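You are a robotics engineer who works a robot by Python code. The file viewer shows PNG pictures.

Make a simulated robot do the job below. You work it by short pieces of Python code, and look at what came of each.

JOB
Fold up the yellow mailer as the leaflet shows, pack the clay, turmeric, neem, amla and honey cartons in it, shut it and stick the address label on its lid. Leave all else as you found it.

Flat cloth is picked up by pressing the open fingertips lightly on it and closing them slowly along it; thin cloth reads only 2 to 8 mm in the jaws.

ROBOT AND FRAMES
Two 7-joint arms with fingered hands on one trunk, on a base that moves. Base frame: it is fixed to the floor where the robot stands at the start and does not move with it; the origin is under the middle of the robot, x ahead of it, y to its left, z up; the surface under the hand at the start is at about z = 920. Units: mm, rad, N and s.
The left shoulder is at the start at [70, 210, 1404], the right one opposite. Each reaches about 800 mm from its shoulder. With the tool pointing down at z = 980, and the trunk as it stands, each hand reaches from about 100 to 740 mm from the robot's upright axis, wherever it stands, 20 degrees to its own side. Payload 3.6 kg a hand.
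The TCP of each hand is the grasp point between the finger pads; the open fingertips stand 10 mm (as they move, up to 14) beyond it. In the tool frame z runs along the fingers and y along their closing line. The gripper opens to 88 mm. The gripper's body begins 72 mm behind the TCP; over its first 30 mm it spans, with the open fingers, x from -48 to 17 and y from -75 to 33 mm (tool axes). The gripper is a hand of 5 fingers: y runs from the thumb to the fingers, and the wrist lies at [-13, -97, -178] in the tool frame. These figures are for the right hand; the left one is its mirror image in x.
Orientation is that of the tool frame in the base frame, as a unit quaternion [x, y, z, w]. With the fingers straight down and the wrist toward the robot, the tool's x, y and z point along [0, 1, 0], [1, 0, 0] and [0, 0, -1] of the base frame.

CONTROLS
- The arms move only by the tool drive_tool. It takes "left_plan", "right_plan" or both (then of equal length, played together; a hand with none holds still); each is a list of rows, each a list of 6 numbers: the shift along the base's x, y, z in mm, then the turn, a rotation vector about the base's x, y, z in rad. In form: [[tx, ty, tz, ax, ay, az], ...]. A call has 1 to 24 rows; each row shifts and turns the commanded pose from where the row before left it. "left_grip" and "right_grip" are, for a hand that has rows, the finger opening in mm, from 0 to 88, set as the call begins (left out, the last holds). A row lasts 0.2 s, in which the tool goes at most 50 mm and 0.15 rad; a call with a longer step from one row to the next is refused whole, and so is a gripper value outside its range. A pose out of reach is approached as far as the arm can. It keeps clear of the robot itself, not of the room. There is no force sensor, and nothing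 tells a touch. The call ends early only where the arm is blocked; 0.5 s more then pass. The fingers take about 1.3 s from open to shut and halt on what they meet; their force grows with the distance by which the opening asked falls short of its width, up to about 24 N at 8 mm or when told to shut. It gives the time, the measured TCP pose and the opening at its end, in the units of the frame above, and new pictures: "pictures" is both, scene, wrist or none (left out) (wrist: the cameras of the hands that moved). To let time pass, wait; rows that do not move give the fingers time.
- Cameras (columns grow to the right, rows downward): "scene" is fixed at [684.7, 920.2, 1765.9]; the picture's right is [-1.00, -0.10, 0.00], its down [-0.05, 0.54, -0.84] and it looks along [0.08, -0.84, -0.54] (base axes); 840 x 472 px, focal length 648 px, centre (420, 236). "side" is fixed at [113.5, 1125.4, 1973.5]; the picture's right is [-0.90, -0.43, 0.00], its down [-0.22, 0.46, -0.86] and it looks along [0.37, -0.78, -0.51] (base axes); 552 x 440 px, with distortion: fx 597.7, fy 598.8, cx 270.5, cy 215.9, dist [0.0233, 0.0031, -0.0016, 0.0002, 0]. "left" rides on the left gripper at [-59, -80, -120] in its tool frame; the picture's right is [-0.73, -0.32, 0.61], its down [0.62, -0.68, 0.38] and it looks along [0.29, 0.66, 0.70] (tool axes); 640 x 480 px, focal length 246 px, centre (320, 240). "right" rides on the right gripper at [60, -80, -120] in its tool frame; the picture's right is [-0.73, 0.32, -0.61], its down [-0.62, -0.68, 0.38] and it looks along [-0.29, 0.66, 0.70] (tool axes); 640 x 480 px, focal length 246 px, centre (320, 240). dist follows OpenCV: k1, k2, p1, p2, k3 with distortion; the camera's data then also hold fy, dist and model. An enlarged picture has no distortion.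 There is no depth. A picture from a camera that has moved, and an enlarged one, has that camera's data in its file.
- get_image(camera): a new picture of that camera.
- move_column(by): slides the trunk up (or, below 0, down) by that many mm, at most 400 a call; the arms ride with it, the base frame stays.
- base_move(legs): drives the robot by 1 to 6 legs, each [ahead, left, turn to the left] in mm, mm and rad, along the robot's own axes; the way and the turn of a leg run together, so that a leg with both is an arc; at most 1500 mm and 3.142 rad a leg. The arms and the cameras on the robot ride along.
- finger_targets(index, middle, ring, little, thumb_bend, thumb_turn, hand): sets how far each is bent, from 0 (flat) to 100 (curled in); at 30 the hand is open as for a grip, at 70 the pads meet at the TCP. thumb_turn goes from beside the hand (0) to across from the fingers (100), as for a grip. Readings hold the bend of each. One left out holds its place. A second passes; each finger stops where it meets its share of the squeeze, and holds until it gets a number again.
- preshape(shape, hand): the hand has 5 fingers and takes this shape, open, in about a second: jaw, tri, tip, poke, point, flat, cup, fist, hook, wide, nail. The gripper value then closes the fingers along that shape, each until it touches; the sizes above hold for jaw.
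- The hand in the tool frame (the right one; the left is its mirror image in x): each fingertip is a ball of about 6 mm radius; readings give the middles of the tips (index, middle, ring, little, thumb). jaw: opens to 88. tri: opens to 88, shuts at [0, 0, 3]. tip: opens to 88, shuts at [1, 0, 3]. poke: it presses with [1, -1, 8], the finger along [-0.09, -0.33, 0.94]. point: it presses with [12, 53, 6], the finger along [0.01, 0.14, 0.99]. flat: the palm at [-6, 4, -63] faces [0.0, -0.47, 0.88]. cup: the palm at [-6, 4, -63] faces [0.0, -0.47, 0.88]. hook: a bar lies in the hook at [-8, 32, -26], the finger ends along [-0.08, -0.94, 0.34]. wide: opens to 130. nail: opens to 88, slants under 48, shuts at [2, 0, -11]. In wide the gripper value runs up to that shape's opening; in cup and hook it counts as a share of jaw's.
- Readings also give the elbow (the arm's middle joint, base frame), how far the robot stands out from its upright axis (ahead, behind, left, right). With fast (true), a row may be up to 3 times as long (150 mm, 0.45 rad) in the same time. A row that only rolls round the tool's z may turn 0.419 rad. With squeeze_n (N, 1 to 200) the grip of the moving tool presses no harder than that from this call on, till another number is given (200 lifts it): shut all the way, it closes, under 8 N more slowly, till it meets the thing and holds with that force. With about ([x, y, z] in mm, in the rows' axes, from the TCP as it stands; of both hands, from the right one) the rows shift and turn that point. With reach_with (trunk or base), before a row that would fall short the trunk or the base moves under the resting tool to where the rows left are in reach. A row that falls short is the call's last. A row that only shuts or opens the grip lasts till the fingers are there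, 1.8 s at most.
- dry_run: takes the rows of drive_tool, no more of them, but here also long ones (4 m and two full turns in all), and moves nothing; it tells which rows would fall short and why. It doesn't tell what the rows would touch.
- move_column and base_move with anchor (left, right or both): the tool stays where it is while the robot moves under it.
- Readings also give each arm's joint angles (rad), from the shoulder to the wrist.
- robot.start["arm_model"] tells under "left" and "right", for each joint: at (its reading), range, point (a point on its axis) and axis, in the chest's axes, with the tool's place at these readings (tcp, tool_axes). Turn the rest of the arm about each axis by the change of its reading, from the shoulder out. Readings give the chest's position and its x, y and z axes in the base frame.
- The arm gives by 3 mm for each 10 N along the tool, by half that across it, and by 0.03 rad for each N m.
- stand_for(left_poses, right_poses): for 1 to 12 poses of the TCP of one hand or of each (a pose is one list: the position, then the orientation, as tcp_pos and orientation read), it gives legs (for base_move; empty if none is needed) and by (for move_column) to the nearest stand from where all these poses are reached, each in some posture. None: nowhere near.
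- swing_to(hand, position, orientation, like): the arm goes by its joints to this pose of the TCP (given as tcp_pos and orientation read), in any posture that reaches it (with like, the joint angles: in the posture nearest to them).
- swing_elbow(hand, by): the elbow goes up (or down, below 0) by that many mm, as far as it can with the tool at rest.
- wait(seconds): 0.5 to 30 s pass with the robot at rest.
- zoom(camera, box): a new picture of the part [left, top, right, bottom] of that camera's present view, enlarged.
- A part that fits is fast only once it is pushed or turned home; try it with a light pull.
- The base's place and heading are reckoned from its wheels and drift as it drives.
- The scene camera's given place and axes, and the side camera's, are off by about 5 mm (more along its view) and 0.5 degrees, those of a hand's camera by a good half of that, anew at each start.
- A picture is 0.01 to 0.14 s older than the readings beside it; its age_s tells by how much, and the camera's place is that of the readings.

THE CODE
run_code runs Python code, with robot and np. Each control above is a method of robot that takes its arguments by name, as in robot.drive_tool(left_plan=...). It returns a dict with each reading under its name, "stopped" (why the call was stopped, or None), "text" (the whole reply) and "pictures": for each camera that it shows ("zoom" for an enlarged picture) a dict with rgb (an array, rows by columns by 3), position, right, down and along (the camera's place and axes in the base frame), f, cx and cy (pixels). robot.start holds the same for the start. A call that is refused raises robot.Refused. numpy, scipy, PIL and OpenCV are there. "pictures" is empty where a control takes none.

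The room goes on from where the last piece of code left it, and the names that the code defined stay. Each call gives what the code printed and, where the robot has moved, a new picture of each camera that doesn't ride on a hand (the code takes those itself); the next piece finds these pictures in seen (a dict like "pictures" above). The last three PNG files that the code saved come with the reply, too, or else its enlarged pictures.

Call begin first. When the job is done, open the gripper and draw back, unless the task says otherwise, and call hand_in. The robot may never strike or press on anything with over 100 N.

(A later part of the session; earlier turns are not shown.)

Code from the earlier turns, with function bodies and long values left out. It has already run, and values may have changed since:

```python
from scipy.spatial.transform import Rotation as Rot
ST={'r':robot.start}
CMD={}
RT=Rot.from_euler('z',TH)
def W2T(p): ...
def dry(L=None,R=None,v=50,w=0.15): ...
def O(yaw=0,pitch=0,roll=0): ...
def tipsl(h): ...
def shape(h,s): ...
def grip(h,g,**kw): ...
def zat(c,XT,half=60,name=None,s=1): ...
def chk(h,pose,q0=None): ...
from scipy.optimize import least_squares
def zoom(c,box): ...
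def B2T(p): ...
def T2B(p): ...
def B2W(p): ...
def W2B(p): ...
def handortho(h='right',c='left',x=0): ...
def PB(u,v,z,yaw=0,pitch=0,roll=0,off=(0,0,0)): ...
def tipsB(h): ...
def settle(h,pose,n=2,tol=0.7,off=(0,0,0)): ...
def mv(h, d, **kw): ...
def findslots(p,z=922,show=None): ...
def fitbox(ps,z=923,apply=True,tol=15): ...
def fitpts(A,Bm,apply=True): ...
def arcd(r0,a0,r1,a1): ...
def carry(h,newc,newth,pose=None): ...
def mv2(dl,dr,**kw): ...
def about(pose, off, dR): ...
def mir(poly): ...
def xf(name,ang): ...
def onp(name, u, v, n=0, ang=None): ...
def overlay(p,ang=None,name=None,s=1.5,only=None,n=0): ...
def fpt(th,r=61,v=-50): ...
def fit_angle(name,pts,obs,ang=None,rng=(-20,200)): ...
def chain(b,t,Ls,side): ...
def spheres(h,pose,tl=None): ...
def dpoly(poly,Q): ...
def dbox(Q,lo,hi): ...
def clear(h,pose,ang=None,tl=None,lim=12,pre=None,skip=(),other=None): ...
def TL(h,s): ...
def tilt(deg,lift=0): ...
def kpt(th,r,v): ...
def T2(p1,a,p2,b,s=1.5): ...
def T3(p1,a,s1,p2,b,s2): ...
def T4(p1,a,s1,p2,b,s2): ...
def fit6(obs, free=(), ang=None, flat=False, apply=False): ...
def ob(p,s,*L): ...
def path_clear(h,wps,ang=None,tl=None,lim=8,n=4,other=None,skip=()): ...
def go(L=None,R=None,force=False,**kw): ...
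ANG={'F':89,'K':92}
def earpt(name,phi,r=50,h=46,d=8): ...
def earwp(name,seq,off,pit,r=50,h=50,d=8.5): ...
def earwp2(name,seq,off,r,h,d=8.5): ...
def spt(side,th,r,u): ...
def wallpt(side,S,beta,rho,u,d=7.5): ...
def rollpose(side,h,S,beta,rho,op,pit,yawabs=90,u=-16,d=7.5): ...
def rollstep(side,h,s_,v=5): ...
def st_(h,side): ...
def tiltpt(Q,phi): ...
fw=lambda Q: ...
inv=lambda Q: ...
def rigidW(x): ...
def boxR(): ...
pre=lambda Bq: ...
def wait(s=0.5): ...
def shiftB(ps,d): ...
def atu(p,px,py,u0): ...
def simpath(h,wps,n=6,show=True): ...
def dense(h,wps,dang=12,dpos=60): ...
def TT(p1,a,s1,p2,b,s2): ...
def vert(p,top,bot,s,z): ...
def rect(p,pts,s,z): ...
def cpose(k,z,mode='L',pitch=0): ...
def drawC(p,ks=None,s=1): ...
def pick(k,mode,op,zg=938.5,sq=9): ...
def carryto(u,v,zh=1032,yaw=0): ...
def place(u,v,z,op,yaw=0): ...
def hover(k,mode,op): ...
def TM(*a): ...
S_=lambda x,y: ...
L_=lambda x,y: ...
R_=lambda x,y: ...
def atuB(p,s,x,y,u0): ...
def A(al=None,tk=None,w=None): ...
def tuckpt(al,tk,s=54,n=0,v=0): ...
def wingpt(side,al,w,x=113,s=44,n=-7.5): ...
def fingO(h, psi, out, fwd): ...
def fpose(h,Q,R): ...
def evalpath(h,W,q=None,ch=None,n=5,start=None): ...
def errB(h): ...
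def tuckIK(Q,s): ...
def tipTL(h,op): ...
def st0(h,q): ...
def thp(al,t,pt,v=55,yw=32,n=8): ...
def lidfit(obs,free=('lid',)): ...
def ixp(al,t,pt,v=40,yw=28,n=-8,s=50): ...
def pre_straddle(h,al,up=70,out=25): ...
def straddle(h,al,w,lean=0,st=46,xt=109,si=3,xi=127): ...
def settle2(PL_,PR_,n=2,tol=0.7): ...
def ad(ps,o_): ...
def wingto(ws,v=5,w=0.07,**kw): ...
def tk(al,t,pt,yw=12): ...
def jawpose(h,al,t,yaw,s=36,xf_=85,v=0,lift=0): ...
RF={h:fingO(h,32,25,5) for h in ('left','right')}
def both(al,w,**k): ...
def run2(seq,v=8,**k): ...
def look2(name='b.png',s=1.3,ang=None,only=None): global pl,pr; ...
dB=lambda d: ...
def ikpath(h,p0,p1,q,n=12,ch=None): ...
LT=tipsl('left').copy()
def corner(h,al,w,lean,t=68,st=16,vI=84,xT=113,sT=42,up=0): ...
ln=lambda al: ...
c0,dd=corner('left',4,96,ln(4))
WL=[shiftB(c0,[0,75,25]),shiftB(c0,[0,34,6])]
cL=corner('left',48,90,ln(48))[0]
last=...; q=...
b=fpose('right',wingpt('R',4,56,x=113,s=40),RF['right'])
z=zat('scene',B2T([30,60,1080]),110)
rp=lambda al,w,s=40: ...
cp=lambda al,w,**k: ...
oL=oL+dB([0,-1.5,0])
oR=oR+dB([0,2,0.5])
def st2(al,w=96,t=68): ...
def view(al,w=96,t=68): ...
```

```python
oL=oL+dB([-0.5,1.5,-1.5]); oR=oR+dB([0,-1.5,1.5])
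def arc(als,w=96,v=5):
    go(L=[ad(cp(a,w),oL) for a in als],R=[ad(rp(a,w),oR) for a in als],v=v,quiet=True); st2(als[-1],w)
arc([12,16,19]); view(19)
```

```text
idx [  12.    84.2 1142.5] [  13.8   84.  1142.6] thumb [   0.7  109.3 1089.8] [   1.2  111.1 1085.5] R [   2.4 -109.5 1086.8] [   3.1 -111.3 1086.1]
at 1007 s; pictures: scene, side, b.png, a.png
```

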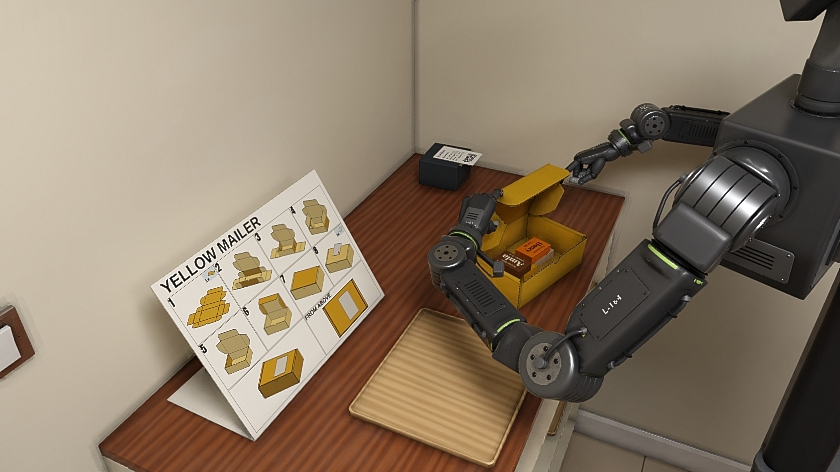

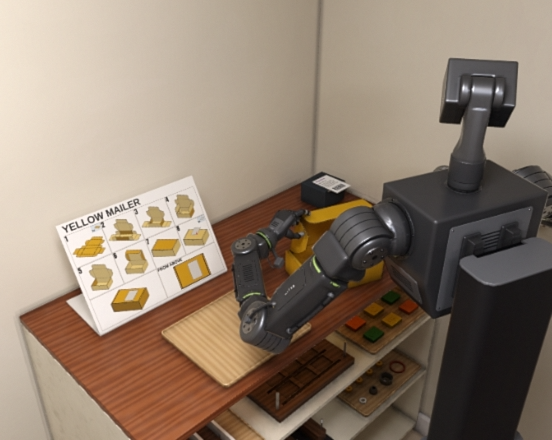

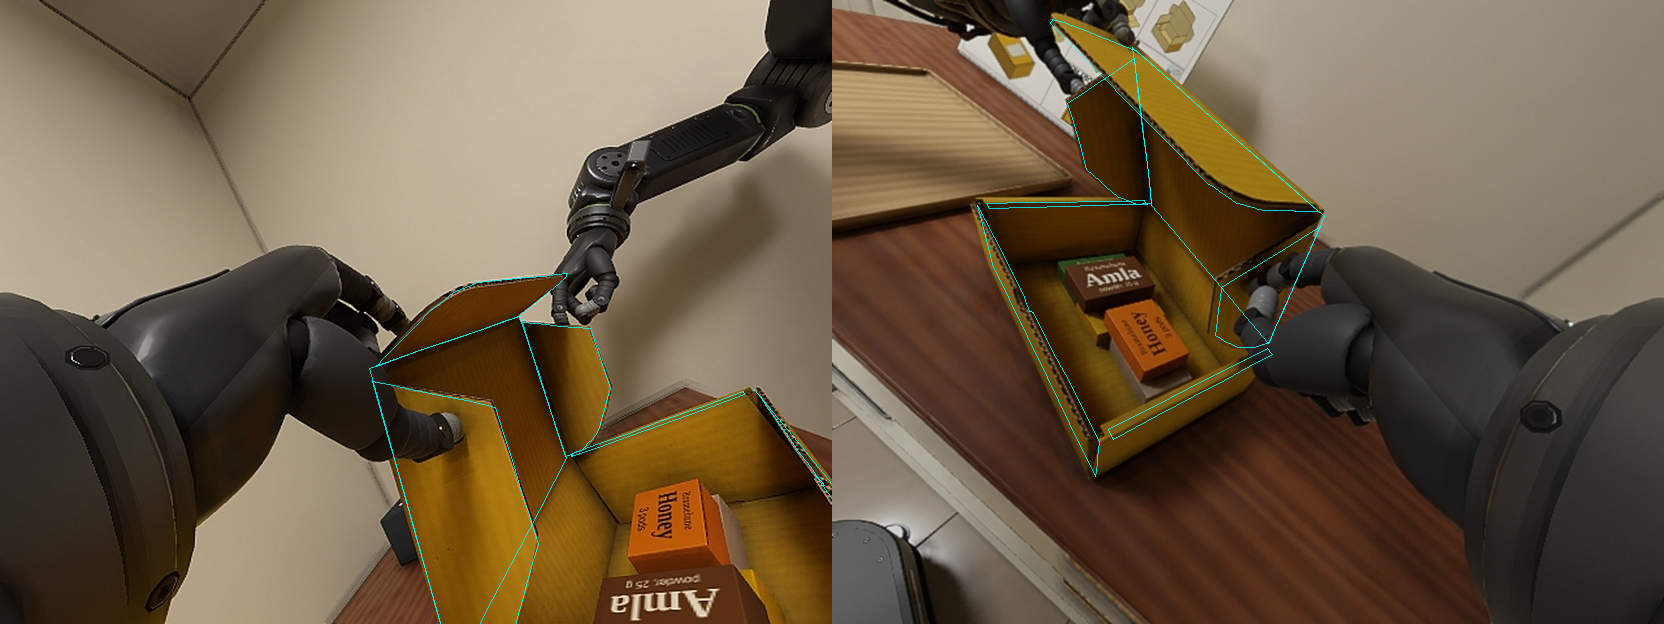

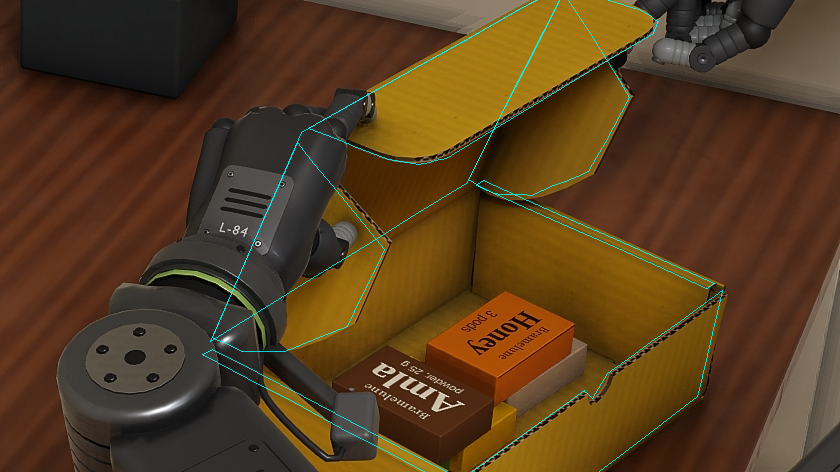

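```python
arc([23,27,31,35]); view(35)
```

```text
idx [ -26.7   83.6 1120.8] [ -25.1   84.  1119.1] thumb [ -21.7  109.5 1066.5] [ -21.4  111.1 1060.6] R [ -21.5 -111.5 1062.2] [ -19.8 -111.3 1061.8]
at 1009 s; pictures: scene, side, b.png, a.png
```

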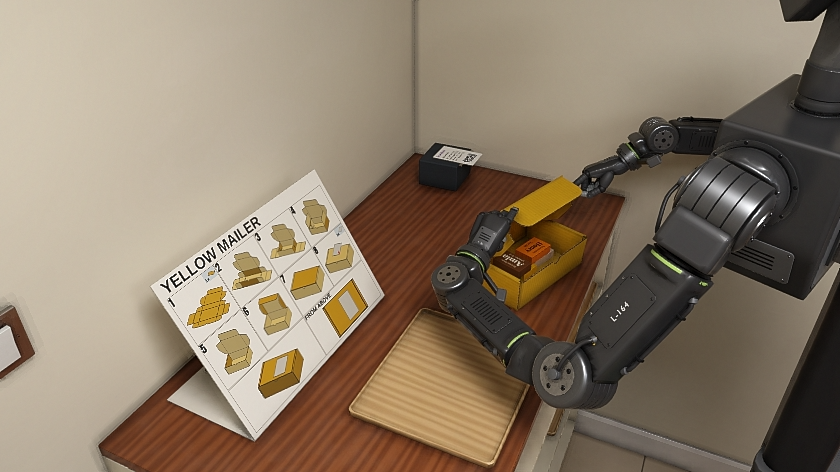

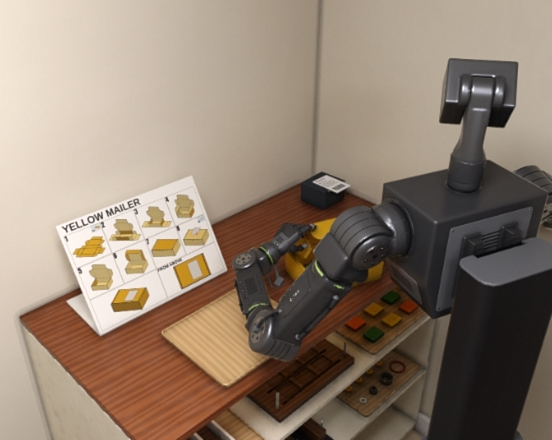

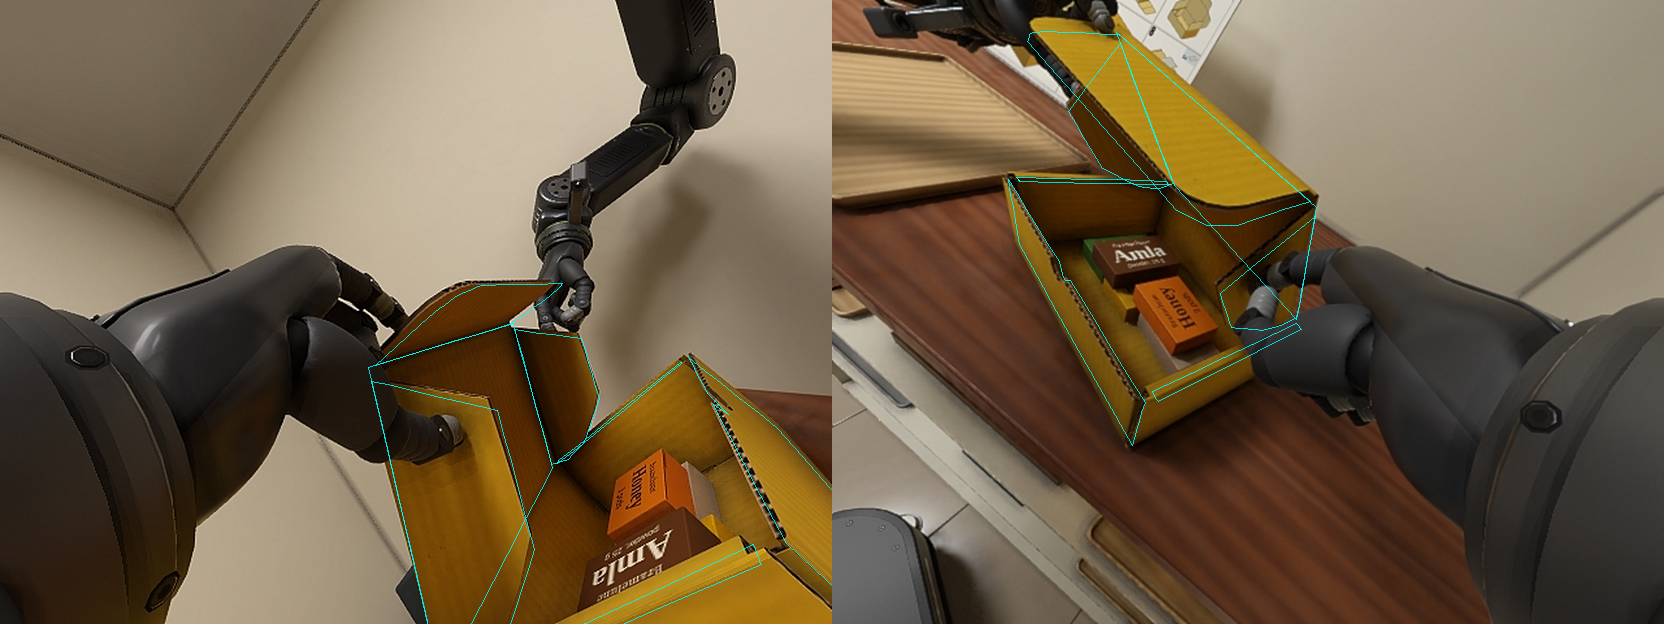

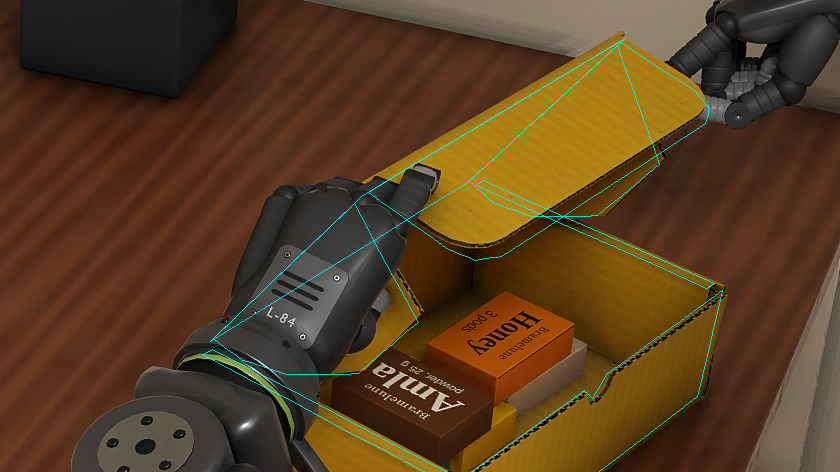

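```python
arc([39,43,46,49]); view(47)
```

```text
idx [ -57.    85.  1091.9] [ -52.6   84.  1090.3] thumb [ -38.9  110.7 1040.4] [ -35.   111.1 1034.5] R [ -32.8 -110.5 1037.3] [ -33.7 -111.3 1036. ]
at 1012 s; pictures: scene, side, b.png, a.png
```

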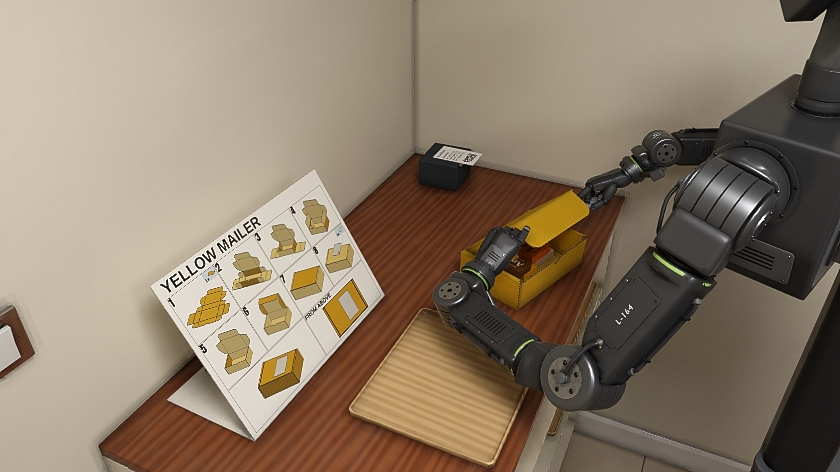

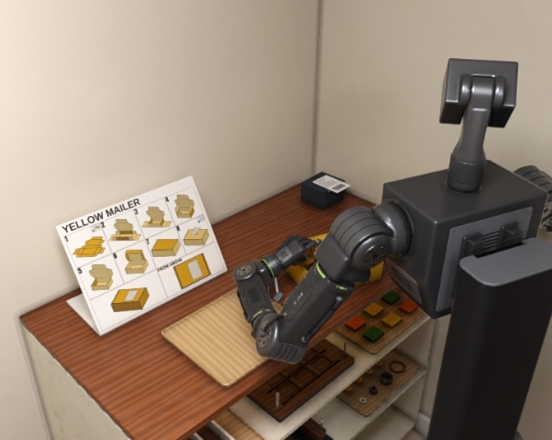

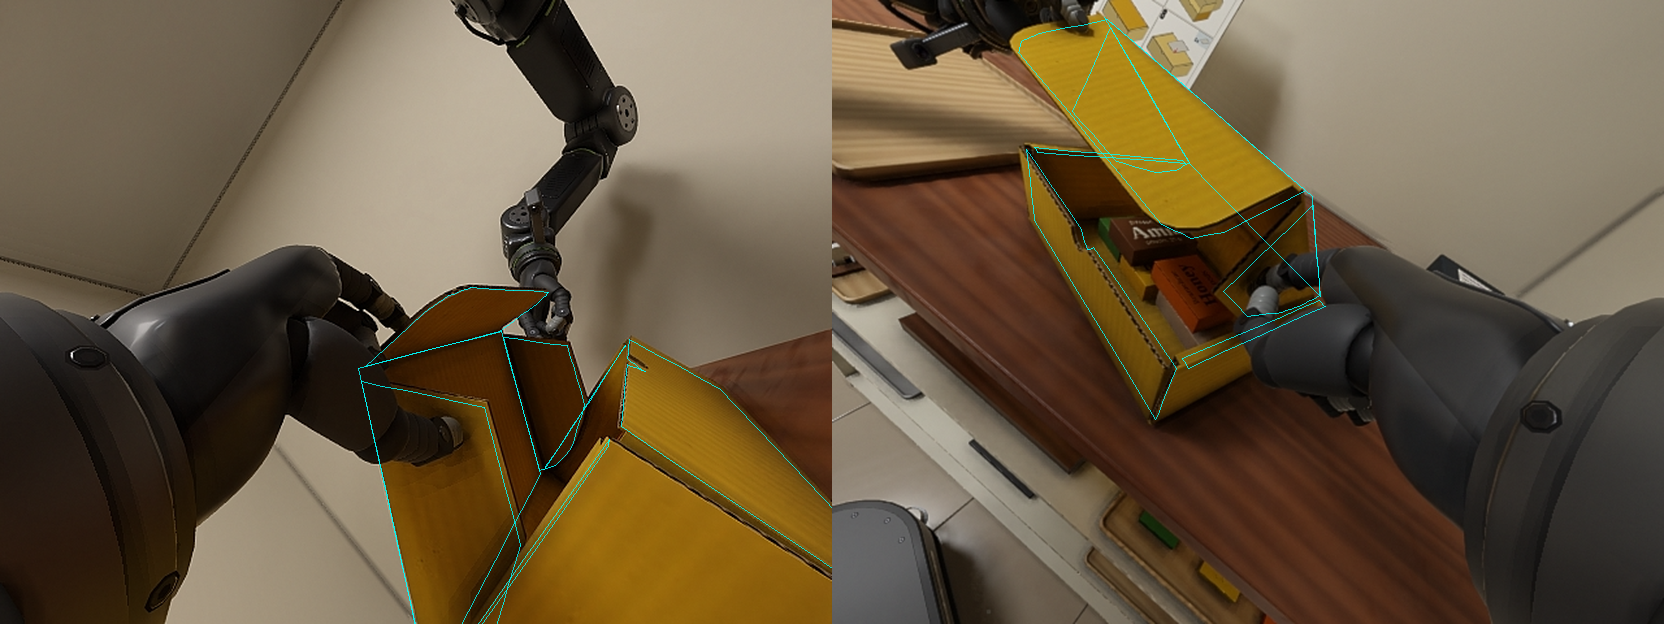

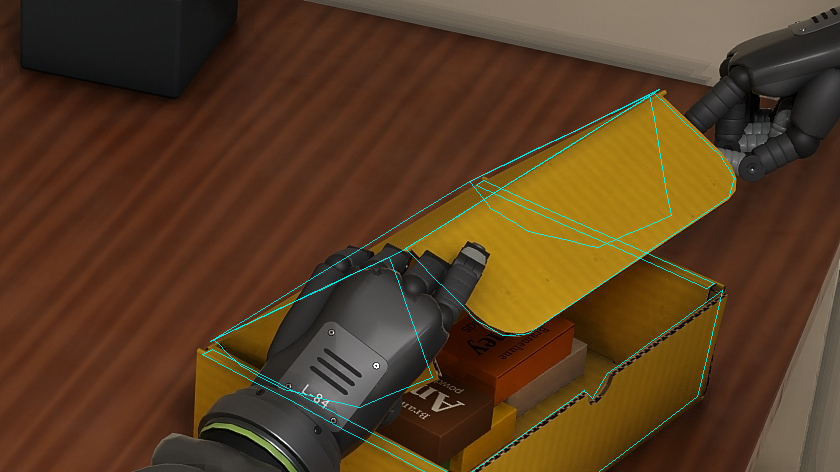

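```python
ANG.update(lid=48,tuck=68,wL=90,wR=90)
Iw=B2W(tipsB('left')[0]); Tw=B2W(tipsB('left')[4]); vh=dB([0,1,0])
ax=np.cross(Tw-Iw,vh); ax/=np.linalg.norm(ax)
def rotabout(ps,C,rv): Q=Rot.from_rotvec(rv); return (C+Q.apply(ps[0]-C),Q*ps[1])
l1=rotabout(CMD['left'],Iw,ax*np.radians(9))
print(W2B(l1[0]+l1[1].apply(tipsl('left'))).round(1), chk('left',l1))
go(L=l1,R=shiftB(CMD['right'],[0,-9,0]),v=3,w=0.04,quiet=True)
print(tipsB('left')[[0,4]].round(1))
go(R=[shiftB(CMD['right'],[0,-25,10]),shiftB(CMD['right'],[0,-50,60])],v=12)
view(47,90)
```

```text
[[ -55.1   87.1 1088.2]
 [ -55.   144.3 1082. ]
 [ -44.6  153.8 1089.1]
 [ -37.5  159.7 1094.3]
 [ -38.8  121.3 1041.3]] e0.0 q[ 0.16  0.53 -0.3   1.54  2.28 -1.18 -2.08] elb[ 399.  422. 1098.] wr[ 649.  273. 1068.]
[[ -55.4   84.2 1093.1]
 [ -37.1  119.4 1041.3]]
R t1015 T [ 485.7 -217.4 1085. ] err [-1.8 -1.6  1.5] rot [-0.4  0.   0.1] g 0.1 elbT [ 100. -379. 1261.] q [ 0.32  1.25 -0.59  2.1   1.44 -0.69  0.07]
at 1015 s; pictures: scene, side, b.png, a.png
```

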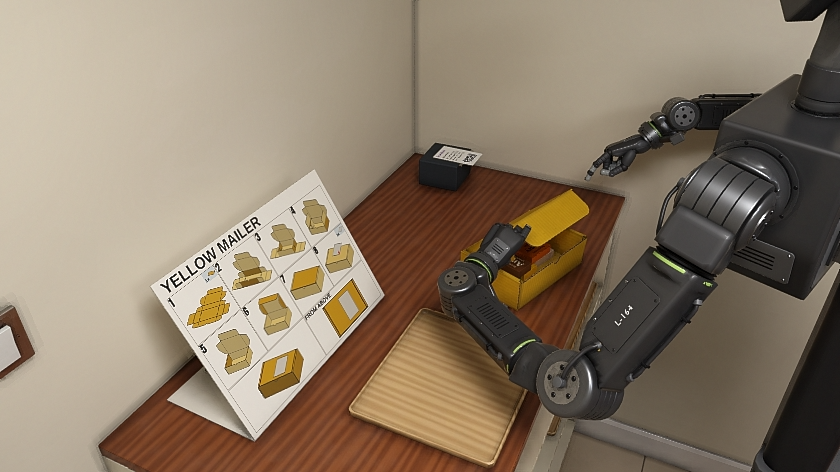

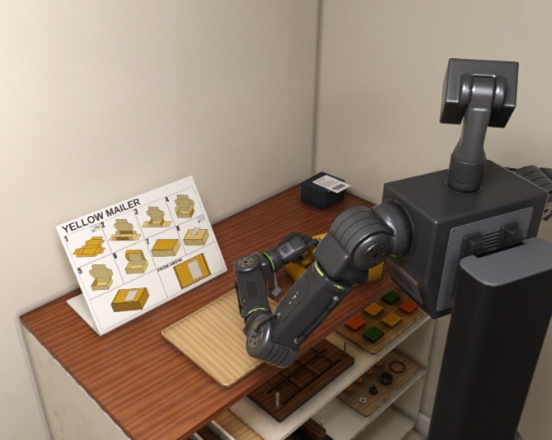

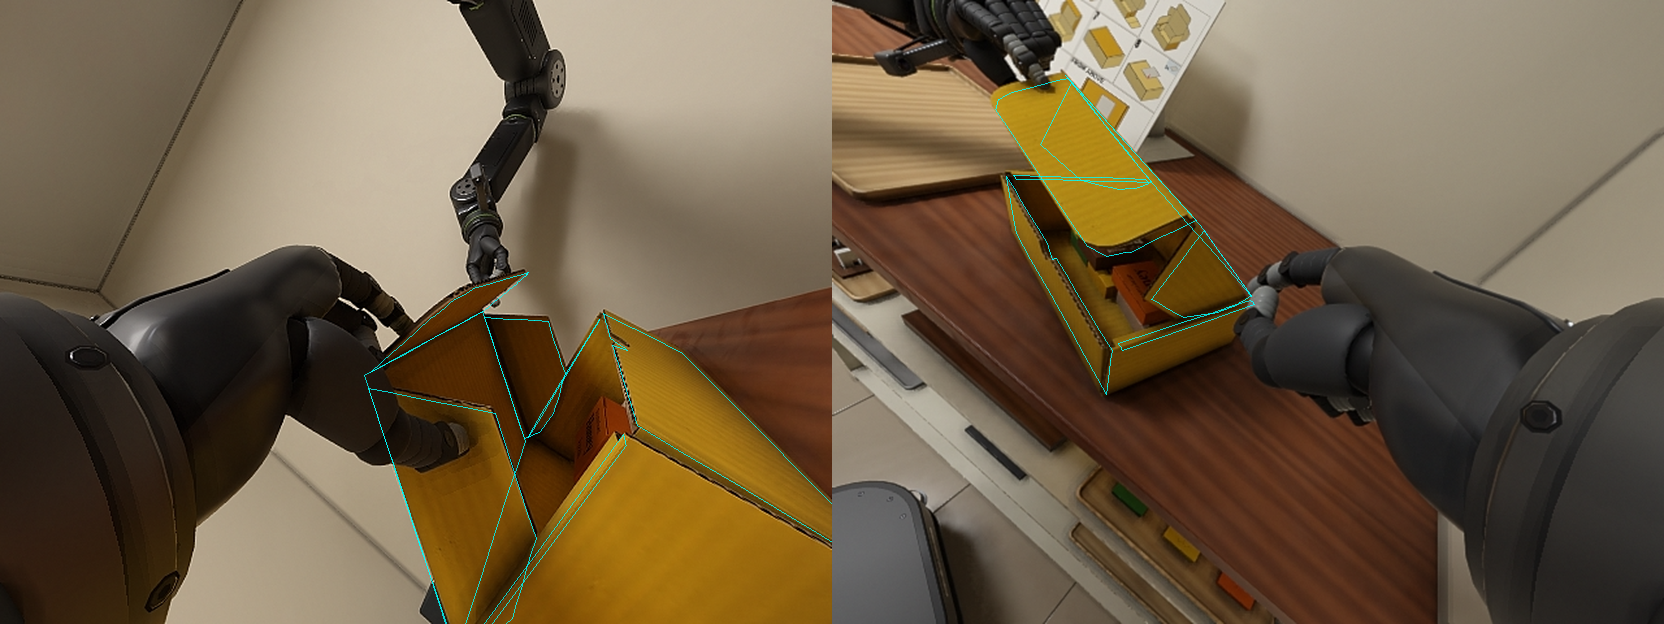

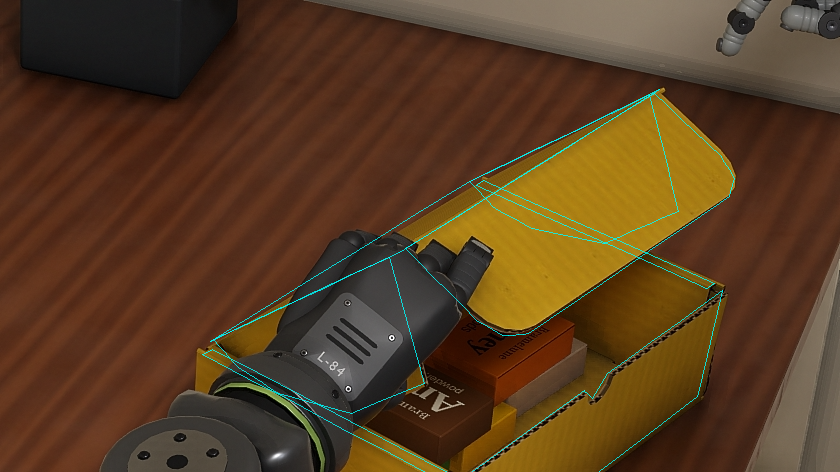

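```python
ANG.update(lid=47.5,tuck=67)
mv('right',[0,0,50],v=20)
shape('right','jaw')
JT={}
for g in (60,70,80,88):
    grip('right',g); wait(0.5); JT[g]=tipsl('right').copy(); print(g,JT[g].round(1).tolist())
def jt(op):
    ks=sorted(JT); return np.array([[np.interp(op,ks,[JT[k][i][j] for k in ks]) for j in range(3)] for i in range(5)])
def jawp(al,t,yaw,s=36,xf_=85,v=0,liftF=0,liftT=0,op=None):
    a=A(al,t); T=onp('tuck',298+s,v,-7.7-liftT,a)
    o0=onp('lid',148,0,0,a); nl=o0-onp('lid',148,0,1,a); ex=onp('lid',149,0,0,a)-o0
    def f(x):
        o_=x[3] if op is None else op
        R=O(yaw,x[0],x[1]); tl=jt(o_); W=T+R.apply(tl-tl[4])@np.array([[np.cos(0),0,0],[0,1,0],[0,0,1]]) if False else W2B(B2W(T)+(boxR()*RT.inv()*R).apply(tl-tl[4]))
        d=(W-o0)@nl-7.5-liftF
        return [d[:3].min() if False else d[1],d[0]-d[2],(W[1]-o0)@ex-(xf_ if op is None else x[2]),(x[2]-xf_) if op is None else (x[3]-op)],W,o_
    so=least_squares(lambda x:f(x)[0],[0,0,xf_,80],bounds=([-60,-60,40,60.01],[60,60,140,87.99])); r,W,o_=f(so.x)
    R=boxR()*RT.inv()*O(yaw,so.x[0],so.x[1]); return (B2W(T)-R.apply(jt(o_)[4]),R),o_,so.x,np.round(r,1),W
cL=CMD['left']
for yaw in (15,25):
  q=np.array(ST['r']['right_joint angles']); last=CMD['right']
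  for al,t,kw in [(46.5,67,dict(op=87.9,liftT=2,s=38)),(55,68,dict(op=87.9,s=38)),(58,75,dict()),(60,82,{}),(62,92,{}),(64,102,{}),(68,100,{}),(72,98,{})]:
    ps,op,x,r,W=jawp(al,t,yaw,**kw); q,e,pts=ikpath('right',last,ps,q); last=ps
    print(al,t,x.round(0),r,'e%.0f'%e,q.round(2),'wrB',W2B(pts[5]).round(0),'elT',W2T(pts[3]).round(0),clear('right',ps,A(al,t,90),jt(op),lim=10,other=(cL,)))
```

```text
R t1016 T [ 486.3 -213.8 1134.2] err [-1.2  2.   0.7] rot [-0.4  0.   0.1] g 0.1 elbT [  97. -383. 1278.] q [ 0.39  1.29 -0.53  2.17  1.49 -0.78  0.14]
60 [[4.8, 36.4, 4.1], [-8.4, 35.5, 3.1], [-23.2, 37.4, -0.8], [-36.6, 38.2, -11.2], [0.5, -36.2, 2.2]]
70 [[5.2, 41.3, 4.0], [-8.4, 40.4, 3.1], [-23.3, 40.9, 0.0], [-34.9, 38.9, -11.7], [-0.3, -41.0, 1.6]]
80 [[4.9, 45.6, 3.9], [-8.8, 46.4, 3.1], [-23.0, 45.7, 1.0], [-36.0, 45.0, -13.6], [0.5, -46.8, 2.2]]
88 [[5.0, 48.6, 3.8], [-9.3, 50.2, 3.5], [-22.6, 50.9, -0.3], [-34.7, 44.8, -15.4], [0.9, -50.1, 1.1]]
46.5 67 [-17.  22.  82.  88.] [-0.  0.  0. -0.] e0 [ 0.89  0.44 -1.02  1.77  0.95 -1.37  0.97] wrB [ -47.  -76. 1257.] elT [ 323. -270. 1190.] lid:midT=0 tuck:thumbT=2
55 68 [-8. 20. 80. 88.] [ 0. -0.  0. -0.] e0 [ 0.8   0.5  -1.06  1.9   0.75 -1.26  1.01] wrB [ -84.  -78. 1233.] elT [ 298. -278. 1175.] lid:midT=-0 tuck:thumbT=-0
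58 75 [-4. 15. 85. 79.] [-0. -0. -0.  0.] e0 [ 0.79  0.5  -1.11  1.95  0.61 -1.28  1.03] wrB [-104.  -68. 1226.] elT [ 296. -277. 1172.] lid:midT=-0 tuck:thumbT=-0
60 82 [ 1. 15. 85. 77.] [ 0. -0.  0.  0.] e0 [ 0.75  0.52 -1.12  1.98  0.51 -1.22  1.06] wrB [-117.  -71. 1214.] elT [ 284. -279. 1166.] lid:midT=0 tuck:thumbT=-0
62 92 [ 6. 15. 85. 73.] [-0. -0.  0.  0.] e0 [ 0.7   0.55 -1.13  2.01  0.39 -1.14  1.08] wrB [-130.  -76. 1197.] elT [ 270. -282. 1158.] lid:midT=-0 tuck:thumbT=-0
64 102 [11. 16. 85. 68.] [ 0. -0.  0.  0.] e0 [ 0.64  0.57 -1.13  2.02  0.28 -1.05  1.11] wrB [-141.  -83. 1180.] elT [ 255. -283. 1150.] lid:midT=-0 tuck:thumbT=-0
68 100 [14. 15. 85. 69.] [ 0. -0. -0.  0.] e0 [ 0.6   0.57 -1.14  2.03  0.16 -1.03  1.13] wrB [-154.  -80. 1167.] elT [ 246. -279. 1142.] lid:midT=0 tuck:thumbT=-0
72 98 [17. 13. 85. 70.] [ 0. -0. -0.  0.] e0 [ 0.55  0.57 -1.15  2.04  0.03 -1.    1.15] wrB [-166.  -78. 1152.] elT [ 236. -275. 1134.] F:thumbT=9 lid:midT=0 tuck:thumbT=-0
46.5 67 [-14.  29.  87.  88.] [-0. -0.  0. -0.] e0 [ 0.81  0.43 -0.92  1.73  1.06 -1.3   0.74] wrB [ -35.  -94. 1246.] elT [ 312. -265. 1174.] lid:midT=0 tuck:thumbT=2
55 68 [-6. 26. 86. 88.] [-0.  0. -0. -0.] e0 [ 0.72  0.49 -0.94  1.85  0.9  -1.17  0.74] wrB [ -70.  -96. 1223.] elT [ 286. -272. 1159.] lid:midT=-0 tuck:thumbT=-0
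58 75 [-2. 23. 85. 84.] [ 0. -0. -0.  0.] e0 [ 0.69  0.5  -0.97  1.89  0.79 -1.14  0.75] wrB [ -84.  -92. 1215.] elT [ 280. -272. 1155.] lid:midT=-0 tuck:thumbT=-0
60 82 [ 1. 20. 85. 80.] [ 0. -0. -0.  0.] e0 [ 0.67  0.51 -0.98  1.92  0.7  -1.11  0.76] wrB [ -97.  -89. 1208.] elT [ 273. -272. 1151.] lid:midT=0 tuck:thumbT=-0
62 92 [ 6. 20. 85. 76.] [ 0. -0. -0.  0.] e0 [ 0.61  0.53 -0.98  1.95  0.62 -1.01  0.75] wrB [-108.  -96. 1192.] elT [ 257. -274. 1144.] lid:midT=-0 tuck:thumbT=-0
64 102 [11. 20. 85. 72.] [ 0. -0. -0.  0.] e0 [ 0.56  0.55 -0.98  1.96  0.54 -0.91  0.75] wrB [-118. -102. 1176.] elT [ 242. -275. 1137.] lid:midT=-0 tuck:thumbT=-0
68 100 [14. 18. 85. 72.] [ 0. -0. -0.  0.] e0 [ 0.51  0.55 -0.98  1.98  0.43 -0.87  0.76] wrB [-131. -100. 1164.] elT [ 232. -272. 1130.] lid:midT=-0 tuck:thumbT=-0
72 98 [17. 16. 85. 73.] [0. 0. 0. 0.] e0 [ 0.45  0.55 -0.98  1.99  0.32 -0.84  0.78] wrB [-144.  -98. 1151.] elT [ 221. -266. 1122.] F:thumbT=9 lid:midT=0 tuck:thumbT=-0
at 1023 s; pictures: scene, side
```

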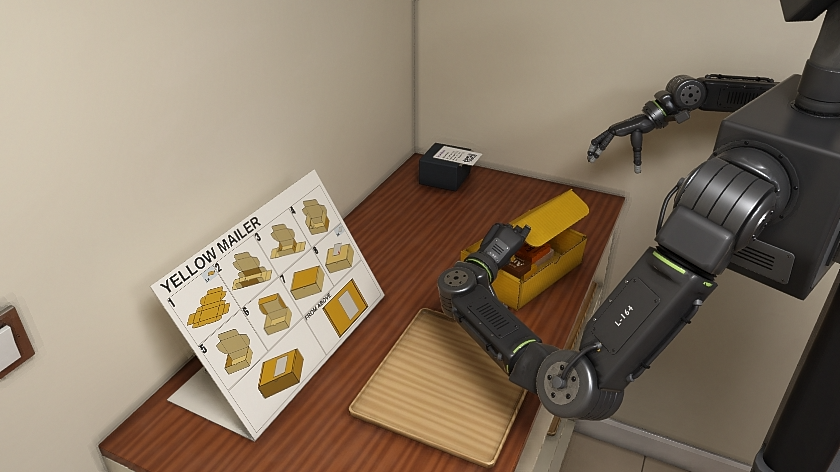

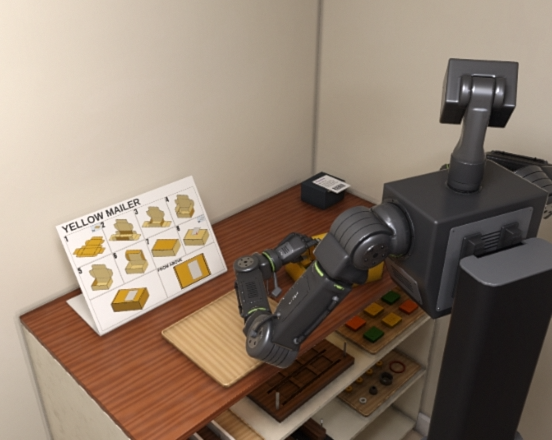

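```python
YW=22
j0=jawp(46.5,67,YW,op=87.9,liftT=2,s=38)[0]
pre=shiftB(j0,[0,0,14])
WR=[shiftB(j0,[-10,-90,60]),shiftB(j0,[0,0,50]),pre]
path_clear('right',WR,A(46.5,67,90),lim=20,other=(CMD['left'],))
print(dry(R=dense('right',WR,25,120))['text'][:200])
go(R=dense('right',WR),v=25)
settle('right',pre); oR=CMD['right'][0]-pre[0]; print(oR.round(1)); print(tipsB('right').round(1))
view(46.5,90,67)
```

```text
0  | e0.0 q[ 0.97  0.75 -0.96  1.9   1.31 -1.3   0.78] elb[ 271. -340. 1238.] wr[ 517. -197. 1310.]
1  | e0.0 q[ 0.96  0.46 -0.97  1.79  1.11 -1.37  0.89] elb[ 330. -279. 1209.] wr[ 555. -115. 1300.]
2 0.75[lid:midT=17] 1.00[lid:midT=10 tuck:thumbT=15] | e0.0 q[ 0.83  0.42 -0.91  1.76  1.02 -1.37  0.81] elb[ 318. -263. 1178.] wr[ 555. -115. 1264.]
every row is in reach
right fingertips at the last pose, as now bent (base frame): [[605.0, -232.0, 1079.0], [601.0, -244.0, 1072.0], [597.0, -257.0, 1068.0], [589.0, -273.0, 1078.0], [512.0, -210.0, 1105.0]]
every row is in reach
right fingertips at the last pose, as now bent (base frame): [[605.0, -232.0, 1079.0], [601.0, -244.0, 1072.0], [597.0, -257.0, 1068.0], [589.0, -273.0, 1078.0], [512.0, -210.0, 
R t1027 T [ 601.5  -19.7 1092.6] err [-1.7  0.4  1.8] rot [-0.4 -0.   0.5] g 87.0 elbT [ 330. -299. 1237.] q [ 1.07  0.54 -1.23  1.78  1.18 -1.15  0.94]
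[ 1.8 -0.1 -1.7]
[[  16.9   39.8 1076.9]
 [  21.7   27.8 1070.5]
 [  26.9   15.3 1067.8]
 [  30.1   -2.5 1077.2]
 [ -69.2   -0.9 1103.5]]
at 1028 s; pictures: scene, side, b.png, a.png
```

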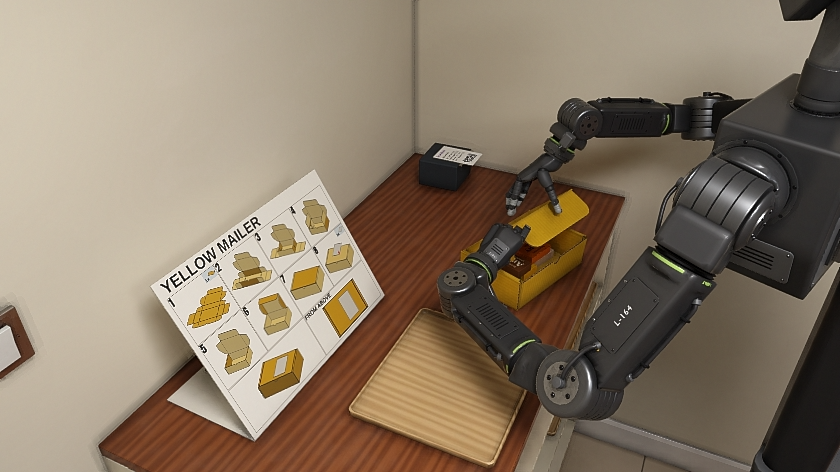

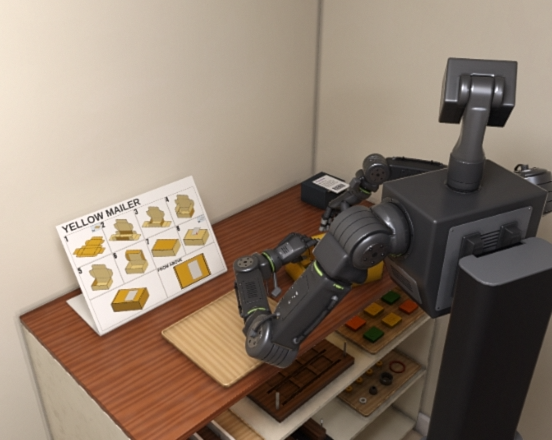

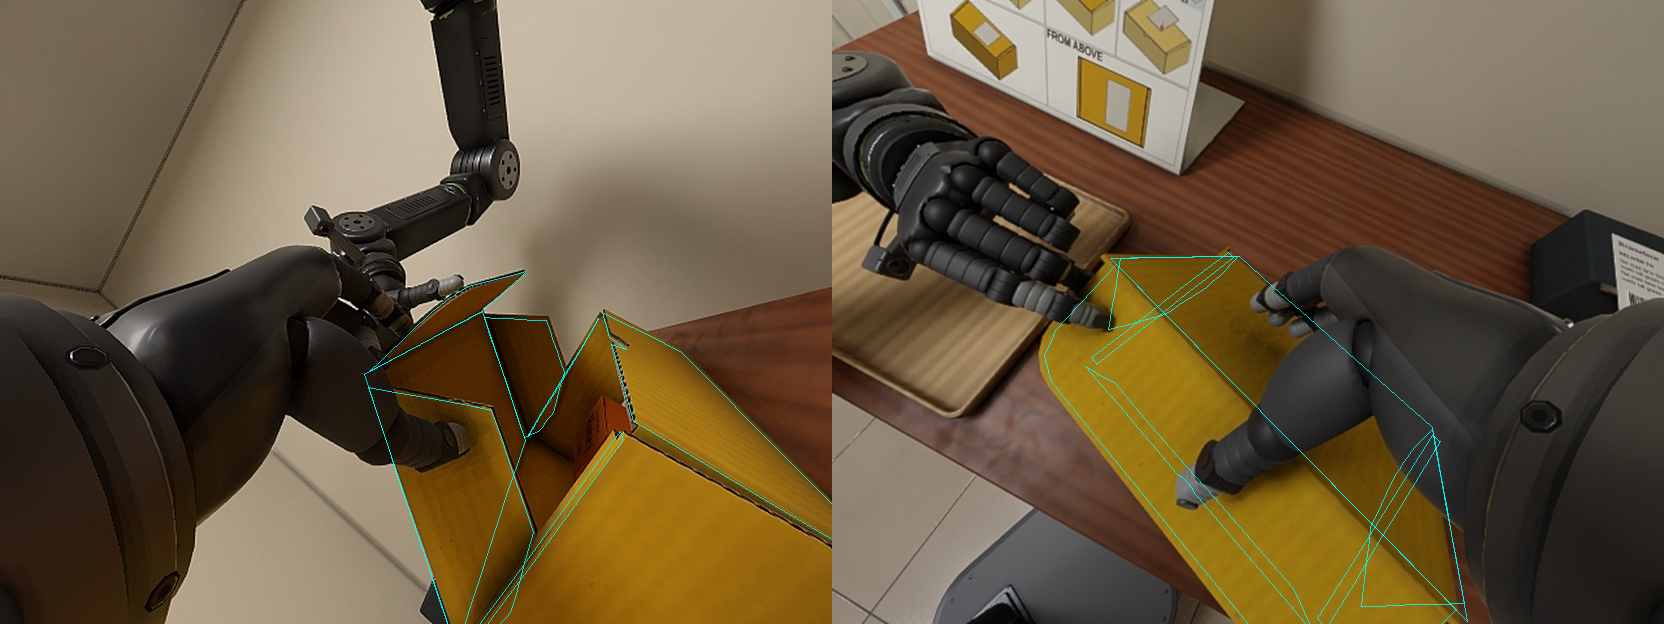

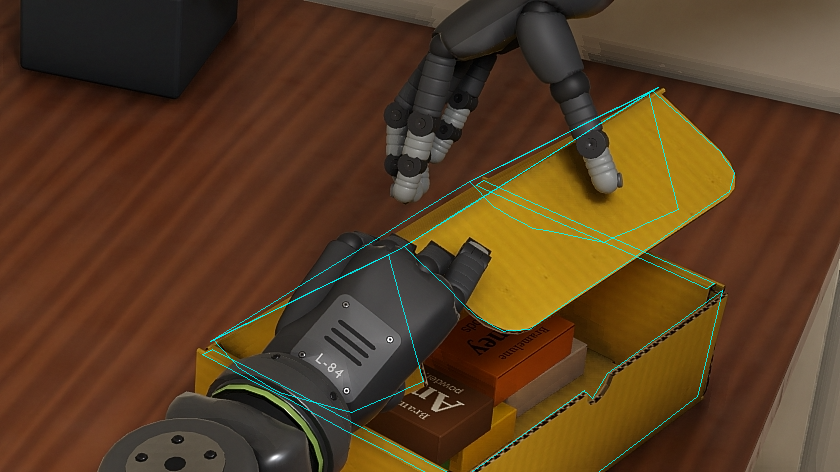

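```python
def est(h='right'):
    t=tipsB(h); F=t[:3]; du=78-F[:,0]; dz=F[:,2]-992.5; r=np.hypot(du,dz); al=np.degrees(np.arctan2(du,dz)+np.arcsin(7.5/r))
    a=al.max(); rd=onp('lid',298,0,0,A(a)); e=t[4]-rd; rr=np.hypot(e[0],e[2]); tk=np.degrees(np.arctan2(-e[0],e[2])%(2*np.pi)+np.arcsin(7.7/rr))-a
    print('al from fingers',al.round(1),'x',r.round(0),'tuck %.1f s %.1f'%(tk,rr),'thumb',t[4].round(1),'tip',tuckpt(a,tk,66).round(1),'err',errB(h),'g',ST['r'][h+'_opening'] if h+'_opening' in ST['r'] else '')
    return a,tk
W=[ad(j0,oR)]+[ad(jawp(al,t,YW,op=87.9,s=38)[0],oR) for al,t in [(49,68),(52,69),(55,70)]]
go(R=W,v=4,w=0.04,quiet=True)
a,tk=est(); view(a,90,tk)
```

```text
al from fingers [53.7 54.5 53.4] x [90. 81. 76.] tuck 72.1 s 38.2 thumb [ -78.6    0.9 1063.4] tip [ -96.9    0.  1040.1] err [ 0.2 -0.2  1.6] g
at 1031 s; pictures: scene, side, b.png, a.png
```

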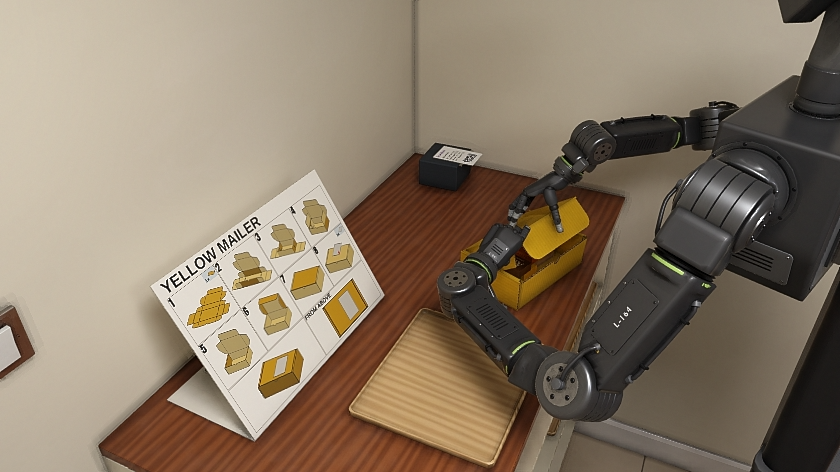

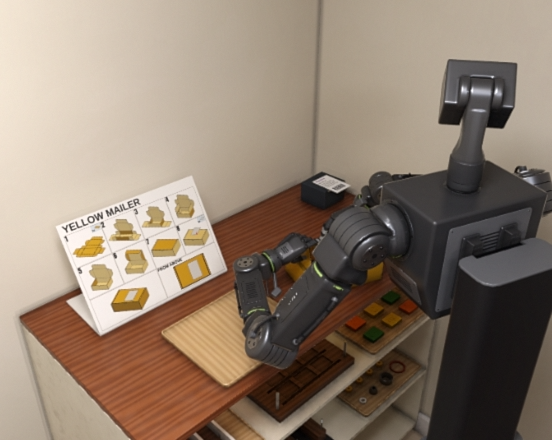

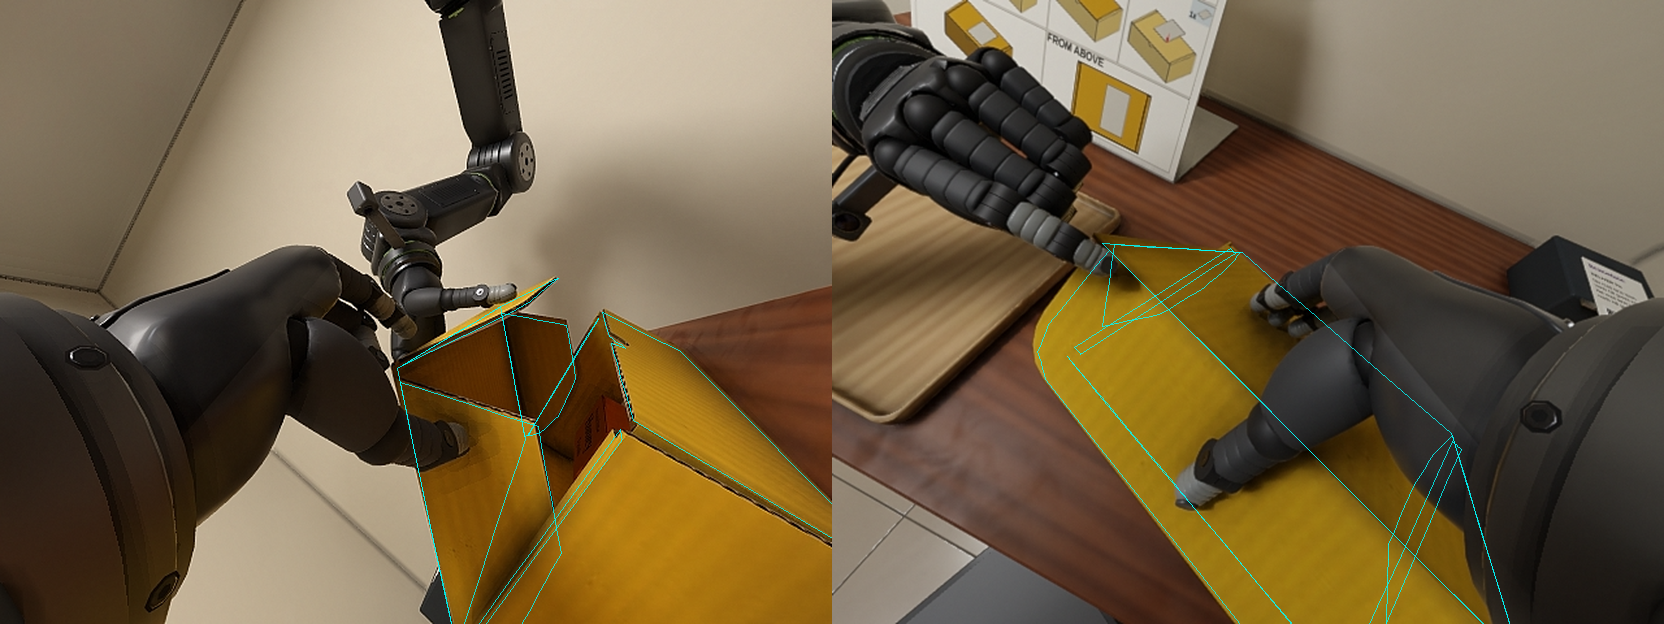

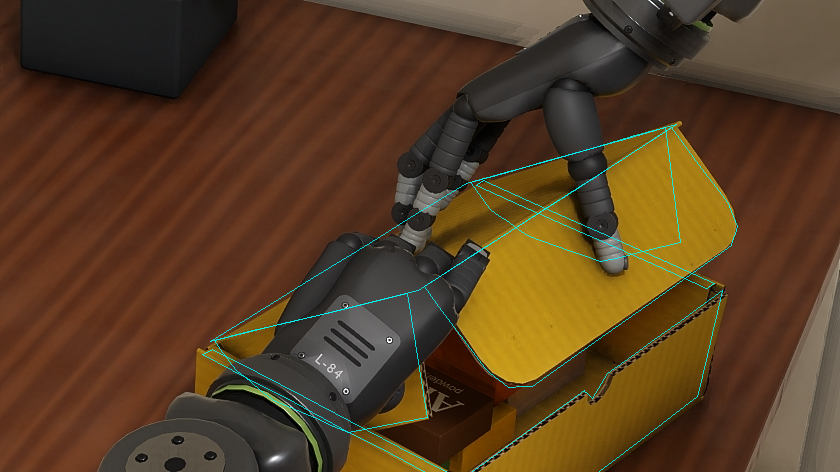

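```python
ANG.update(lid=55.5,tuck=72)
go(L=[shiftB(CMD['left'],[-3,15,6]),shiftB(CMD['left'],[0,60,50])],v=12)
grip('left',80); wait(0.5); LT=tipsl('left').copy(); print(LT.round(1))
def bstop(pitch,roll=0,u=87,vc=5,zc=968):
    R=boxR()*RT.inv()*O(-90,pitch,roll); m=(LT[0]+LT[4])/2
    return (B2W([u,vc,zc])-R.apply(m),R)
for pit,roll in [(0,0),(15,0),(25,0),(15,10),(15,-10)]:
    ps=bstop(pit,roll); q,e,pts=ikpath('left',CMD['left'],ps,np.array(ST['r']['left_joint angles']),20)
    print(pit,roll,'e%.0f'%e,q.round(2),'wrB',W2B(pts[5]).round(0),'elT',W2T(pts[3]).round(0),clear('left',ps,None,LT,lim=25,other=(CMD['right'],)),W2B(ps[0]+ps[1].apply(LT[[0,4]])).round(0).tolist())
```

```text
L t1033 T [ 630.   126.6 1117.1] err [ 0.8 -3.7  3.3] rot [-0.4 -0.4 -0.1] g 53.4 elbT [ 410.  460. 1122.] q [ 0.15  0.68 -0.2   1.63  2.4  -1.22 -2.  ]
[[ -0.2  45.6   3.2]
 [  6.3  -3.1 -39.7]
 [ 20.8  -6.7 -47.1]
 [ 31.6  -6.1 -52.1]
 [ -0.2 -45.9   1.4]]
0 0 e0 [ 1.04  0.08 -1.05  0.64  1.51 -1.14 -1.26] wrB [ 100.  102. 1148.] elT [ 538.  214. 1215.] K:idx1=-3 lid:idx1=-3 [[87.0, -41.0, 967.0], [87.0, 51.0, 969.0]]
15 0 e0 [ 0.98  0.1  -0.92  0.57  1.73 -1.14 -1.52] wrB [ 100.  145. 1117.] elT [ 534.  226. 1202.] K:thumb1=-3 lid:thumb1=-3 wL:cam=13 [[87.0, -39.0, 979.0], [87.0, 49.0, 957.0]]
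25 0 e0 [ 0.99  0.05 -0.82  0.35  1.88 -1.22 -1.77] wrB [ 100.  169. 1091.] elT [ 532.  210. 1207.] base:thumbT=22 K:thumb1=-4 lid:thumb1=-4 wL:cam=11 table:thumbT=23 [[87.0, -37.0, 987.0], [87.0, 47.0, 949.0]]
15 10 e0 [ 0.85  0.23 -0.92  0.91  1.62 -0.96 -1.43] wrB [  68.  145. 1117.] elT [ 525.  271. 1173.] K:thumb1=-9 lid:thumb1=-9 wL:cam=-8 [[87.0, -39.0, 979.0], [87.0, 49.0, 957.0]]
15 -10 e17 [ 1.09 -0.01 -0.97  0.25  1.84 -1.28 -1.59] wrB [ 112.  146. 1120.] elT [ 535.  187. 1231.] K:idx2=1 lid:idx2=1 [[87.0, -39.0, 979.0], [87.0, 49.0, 957.0]]
at 1034 s; pictures: scene, side
```

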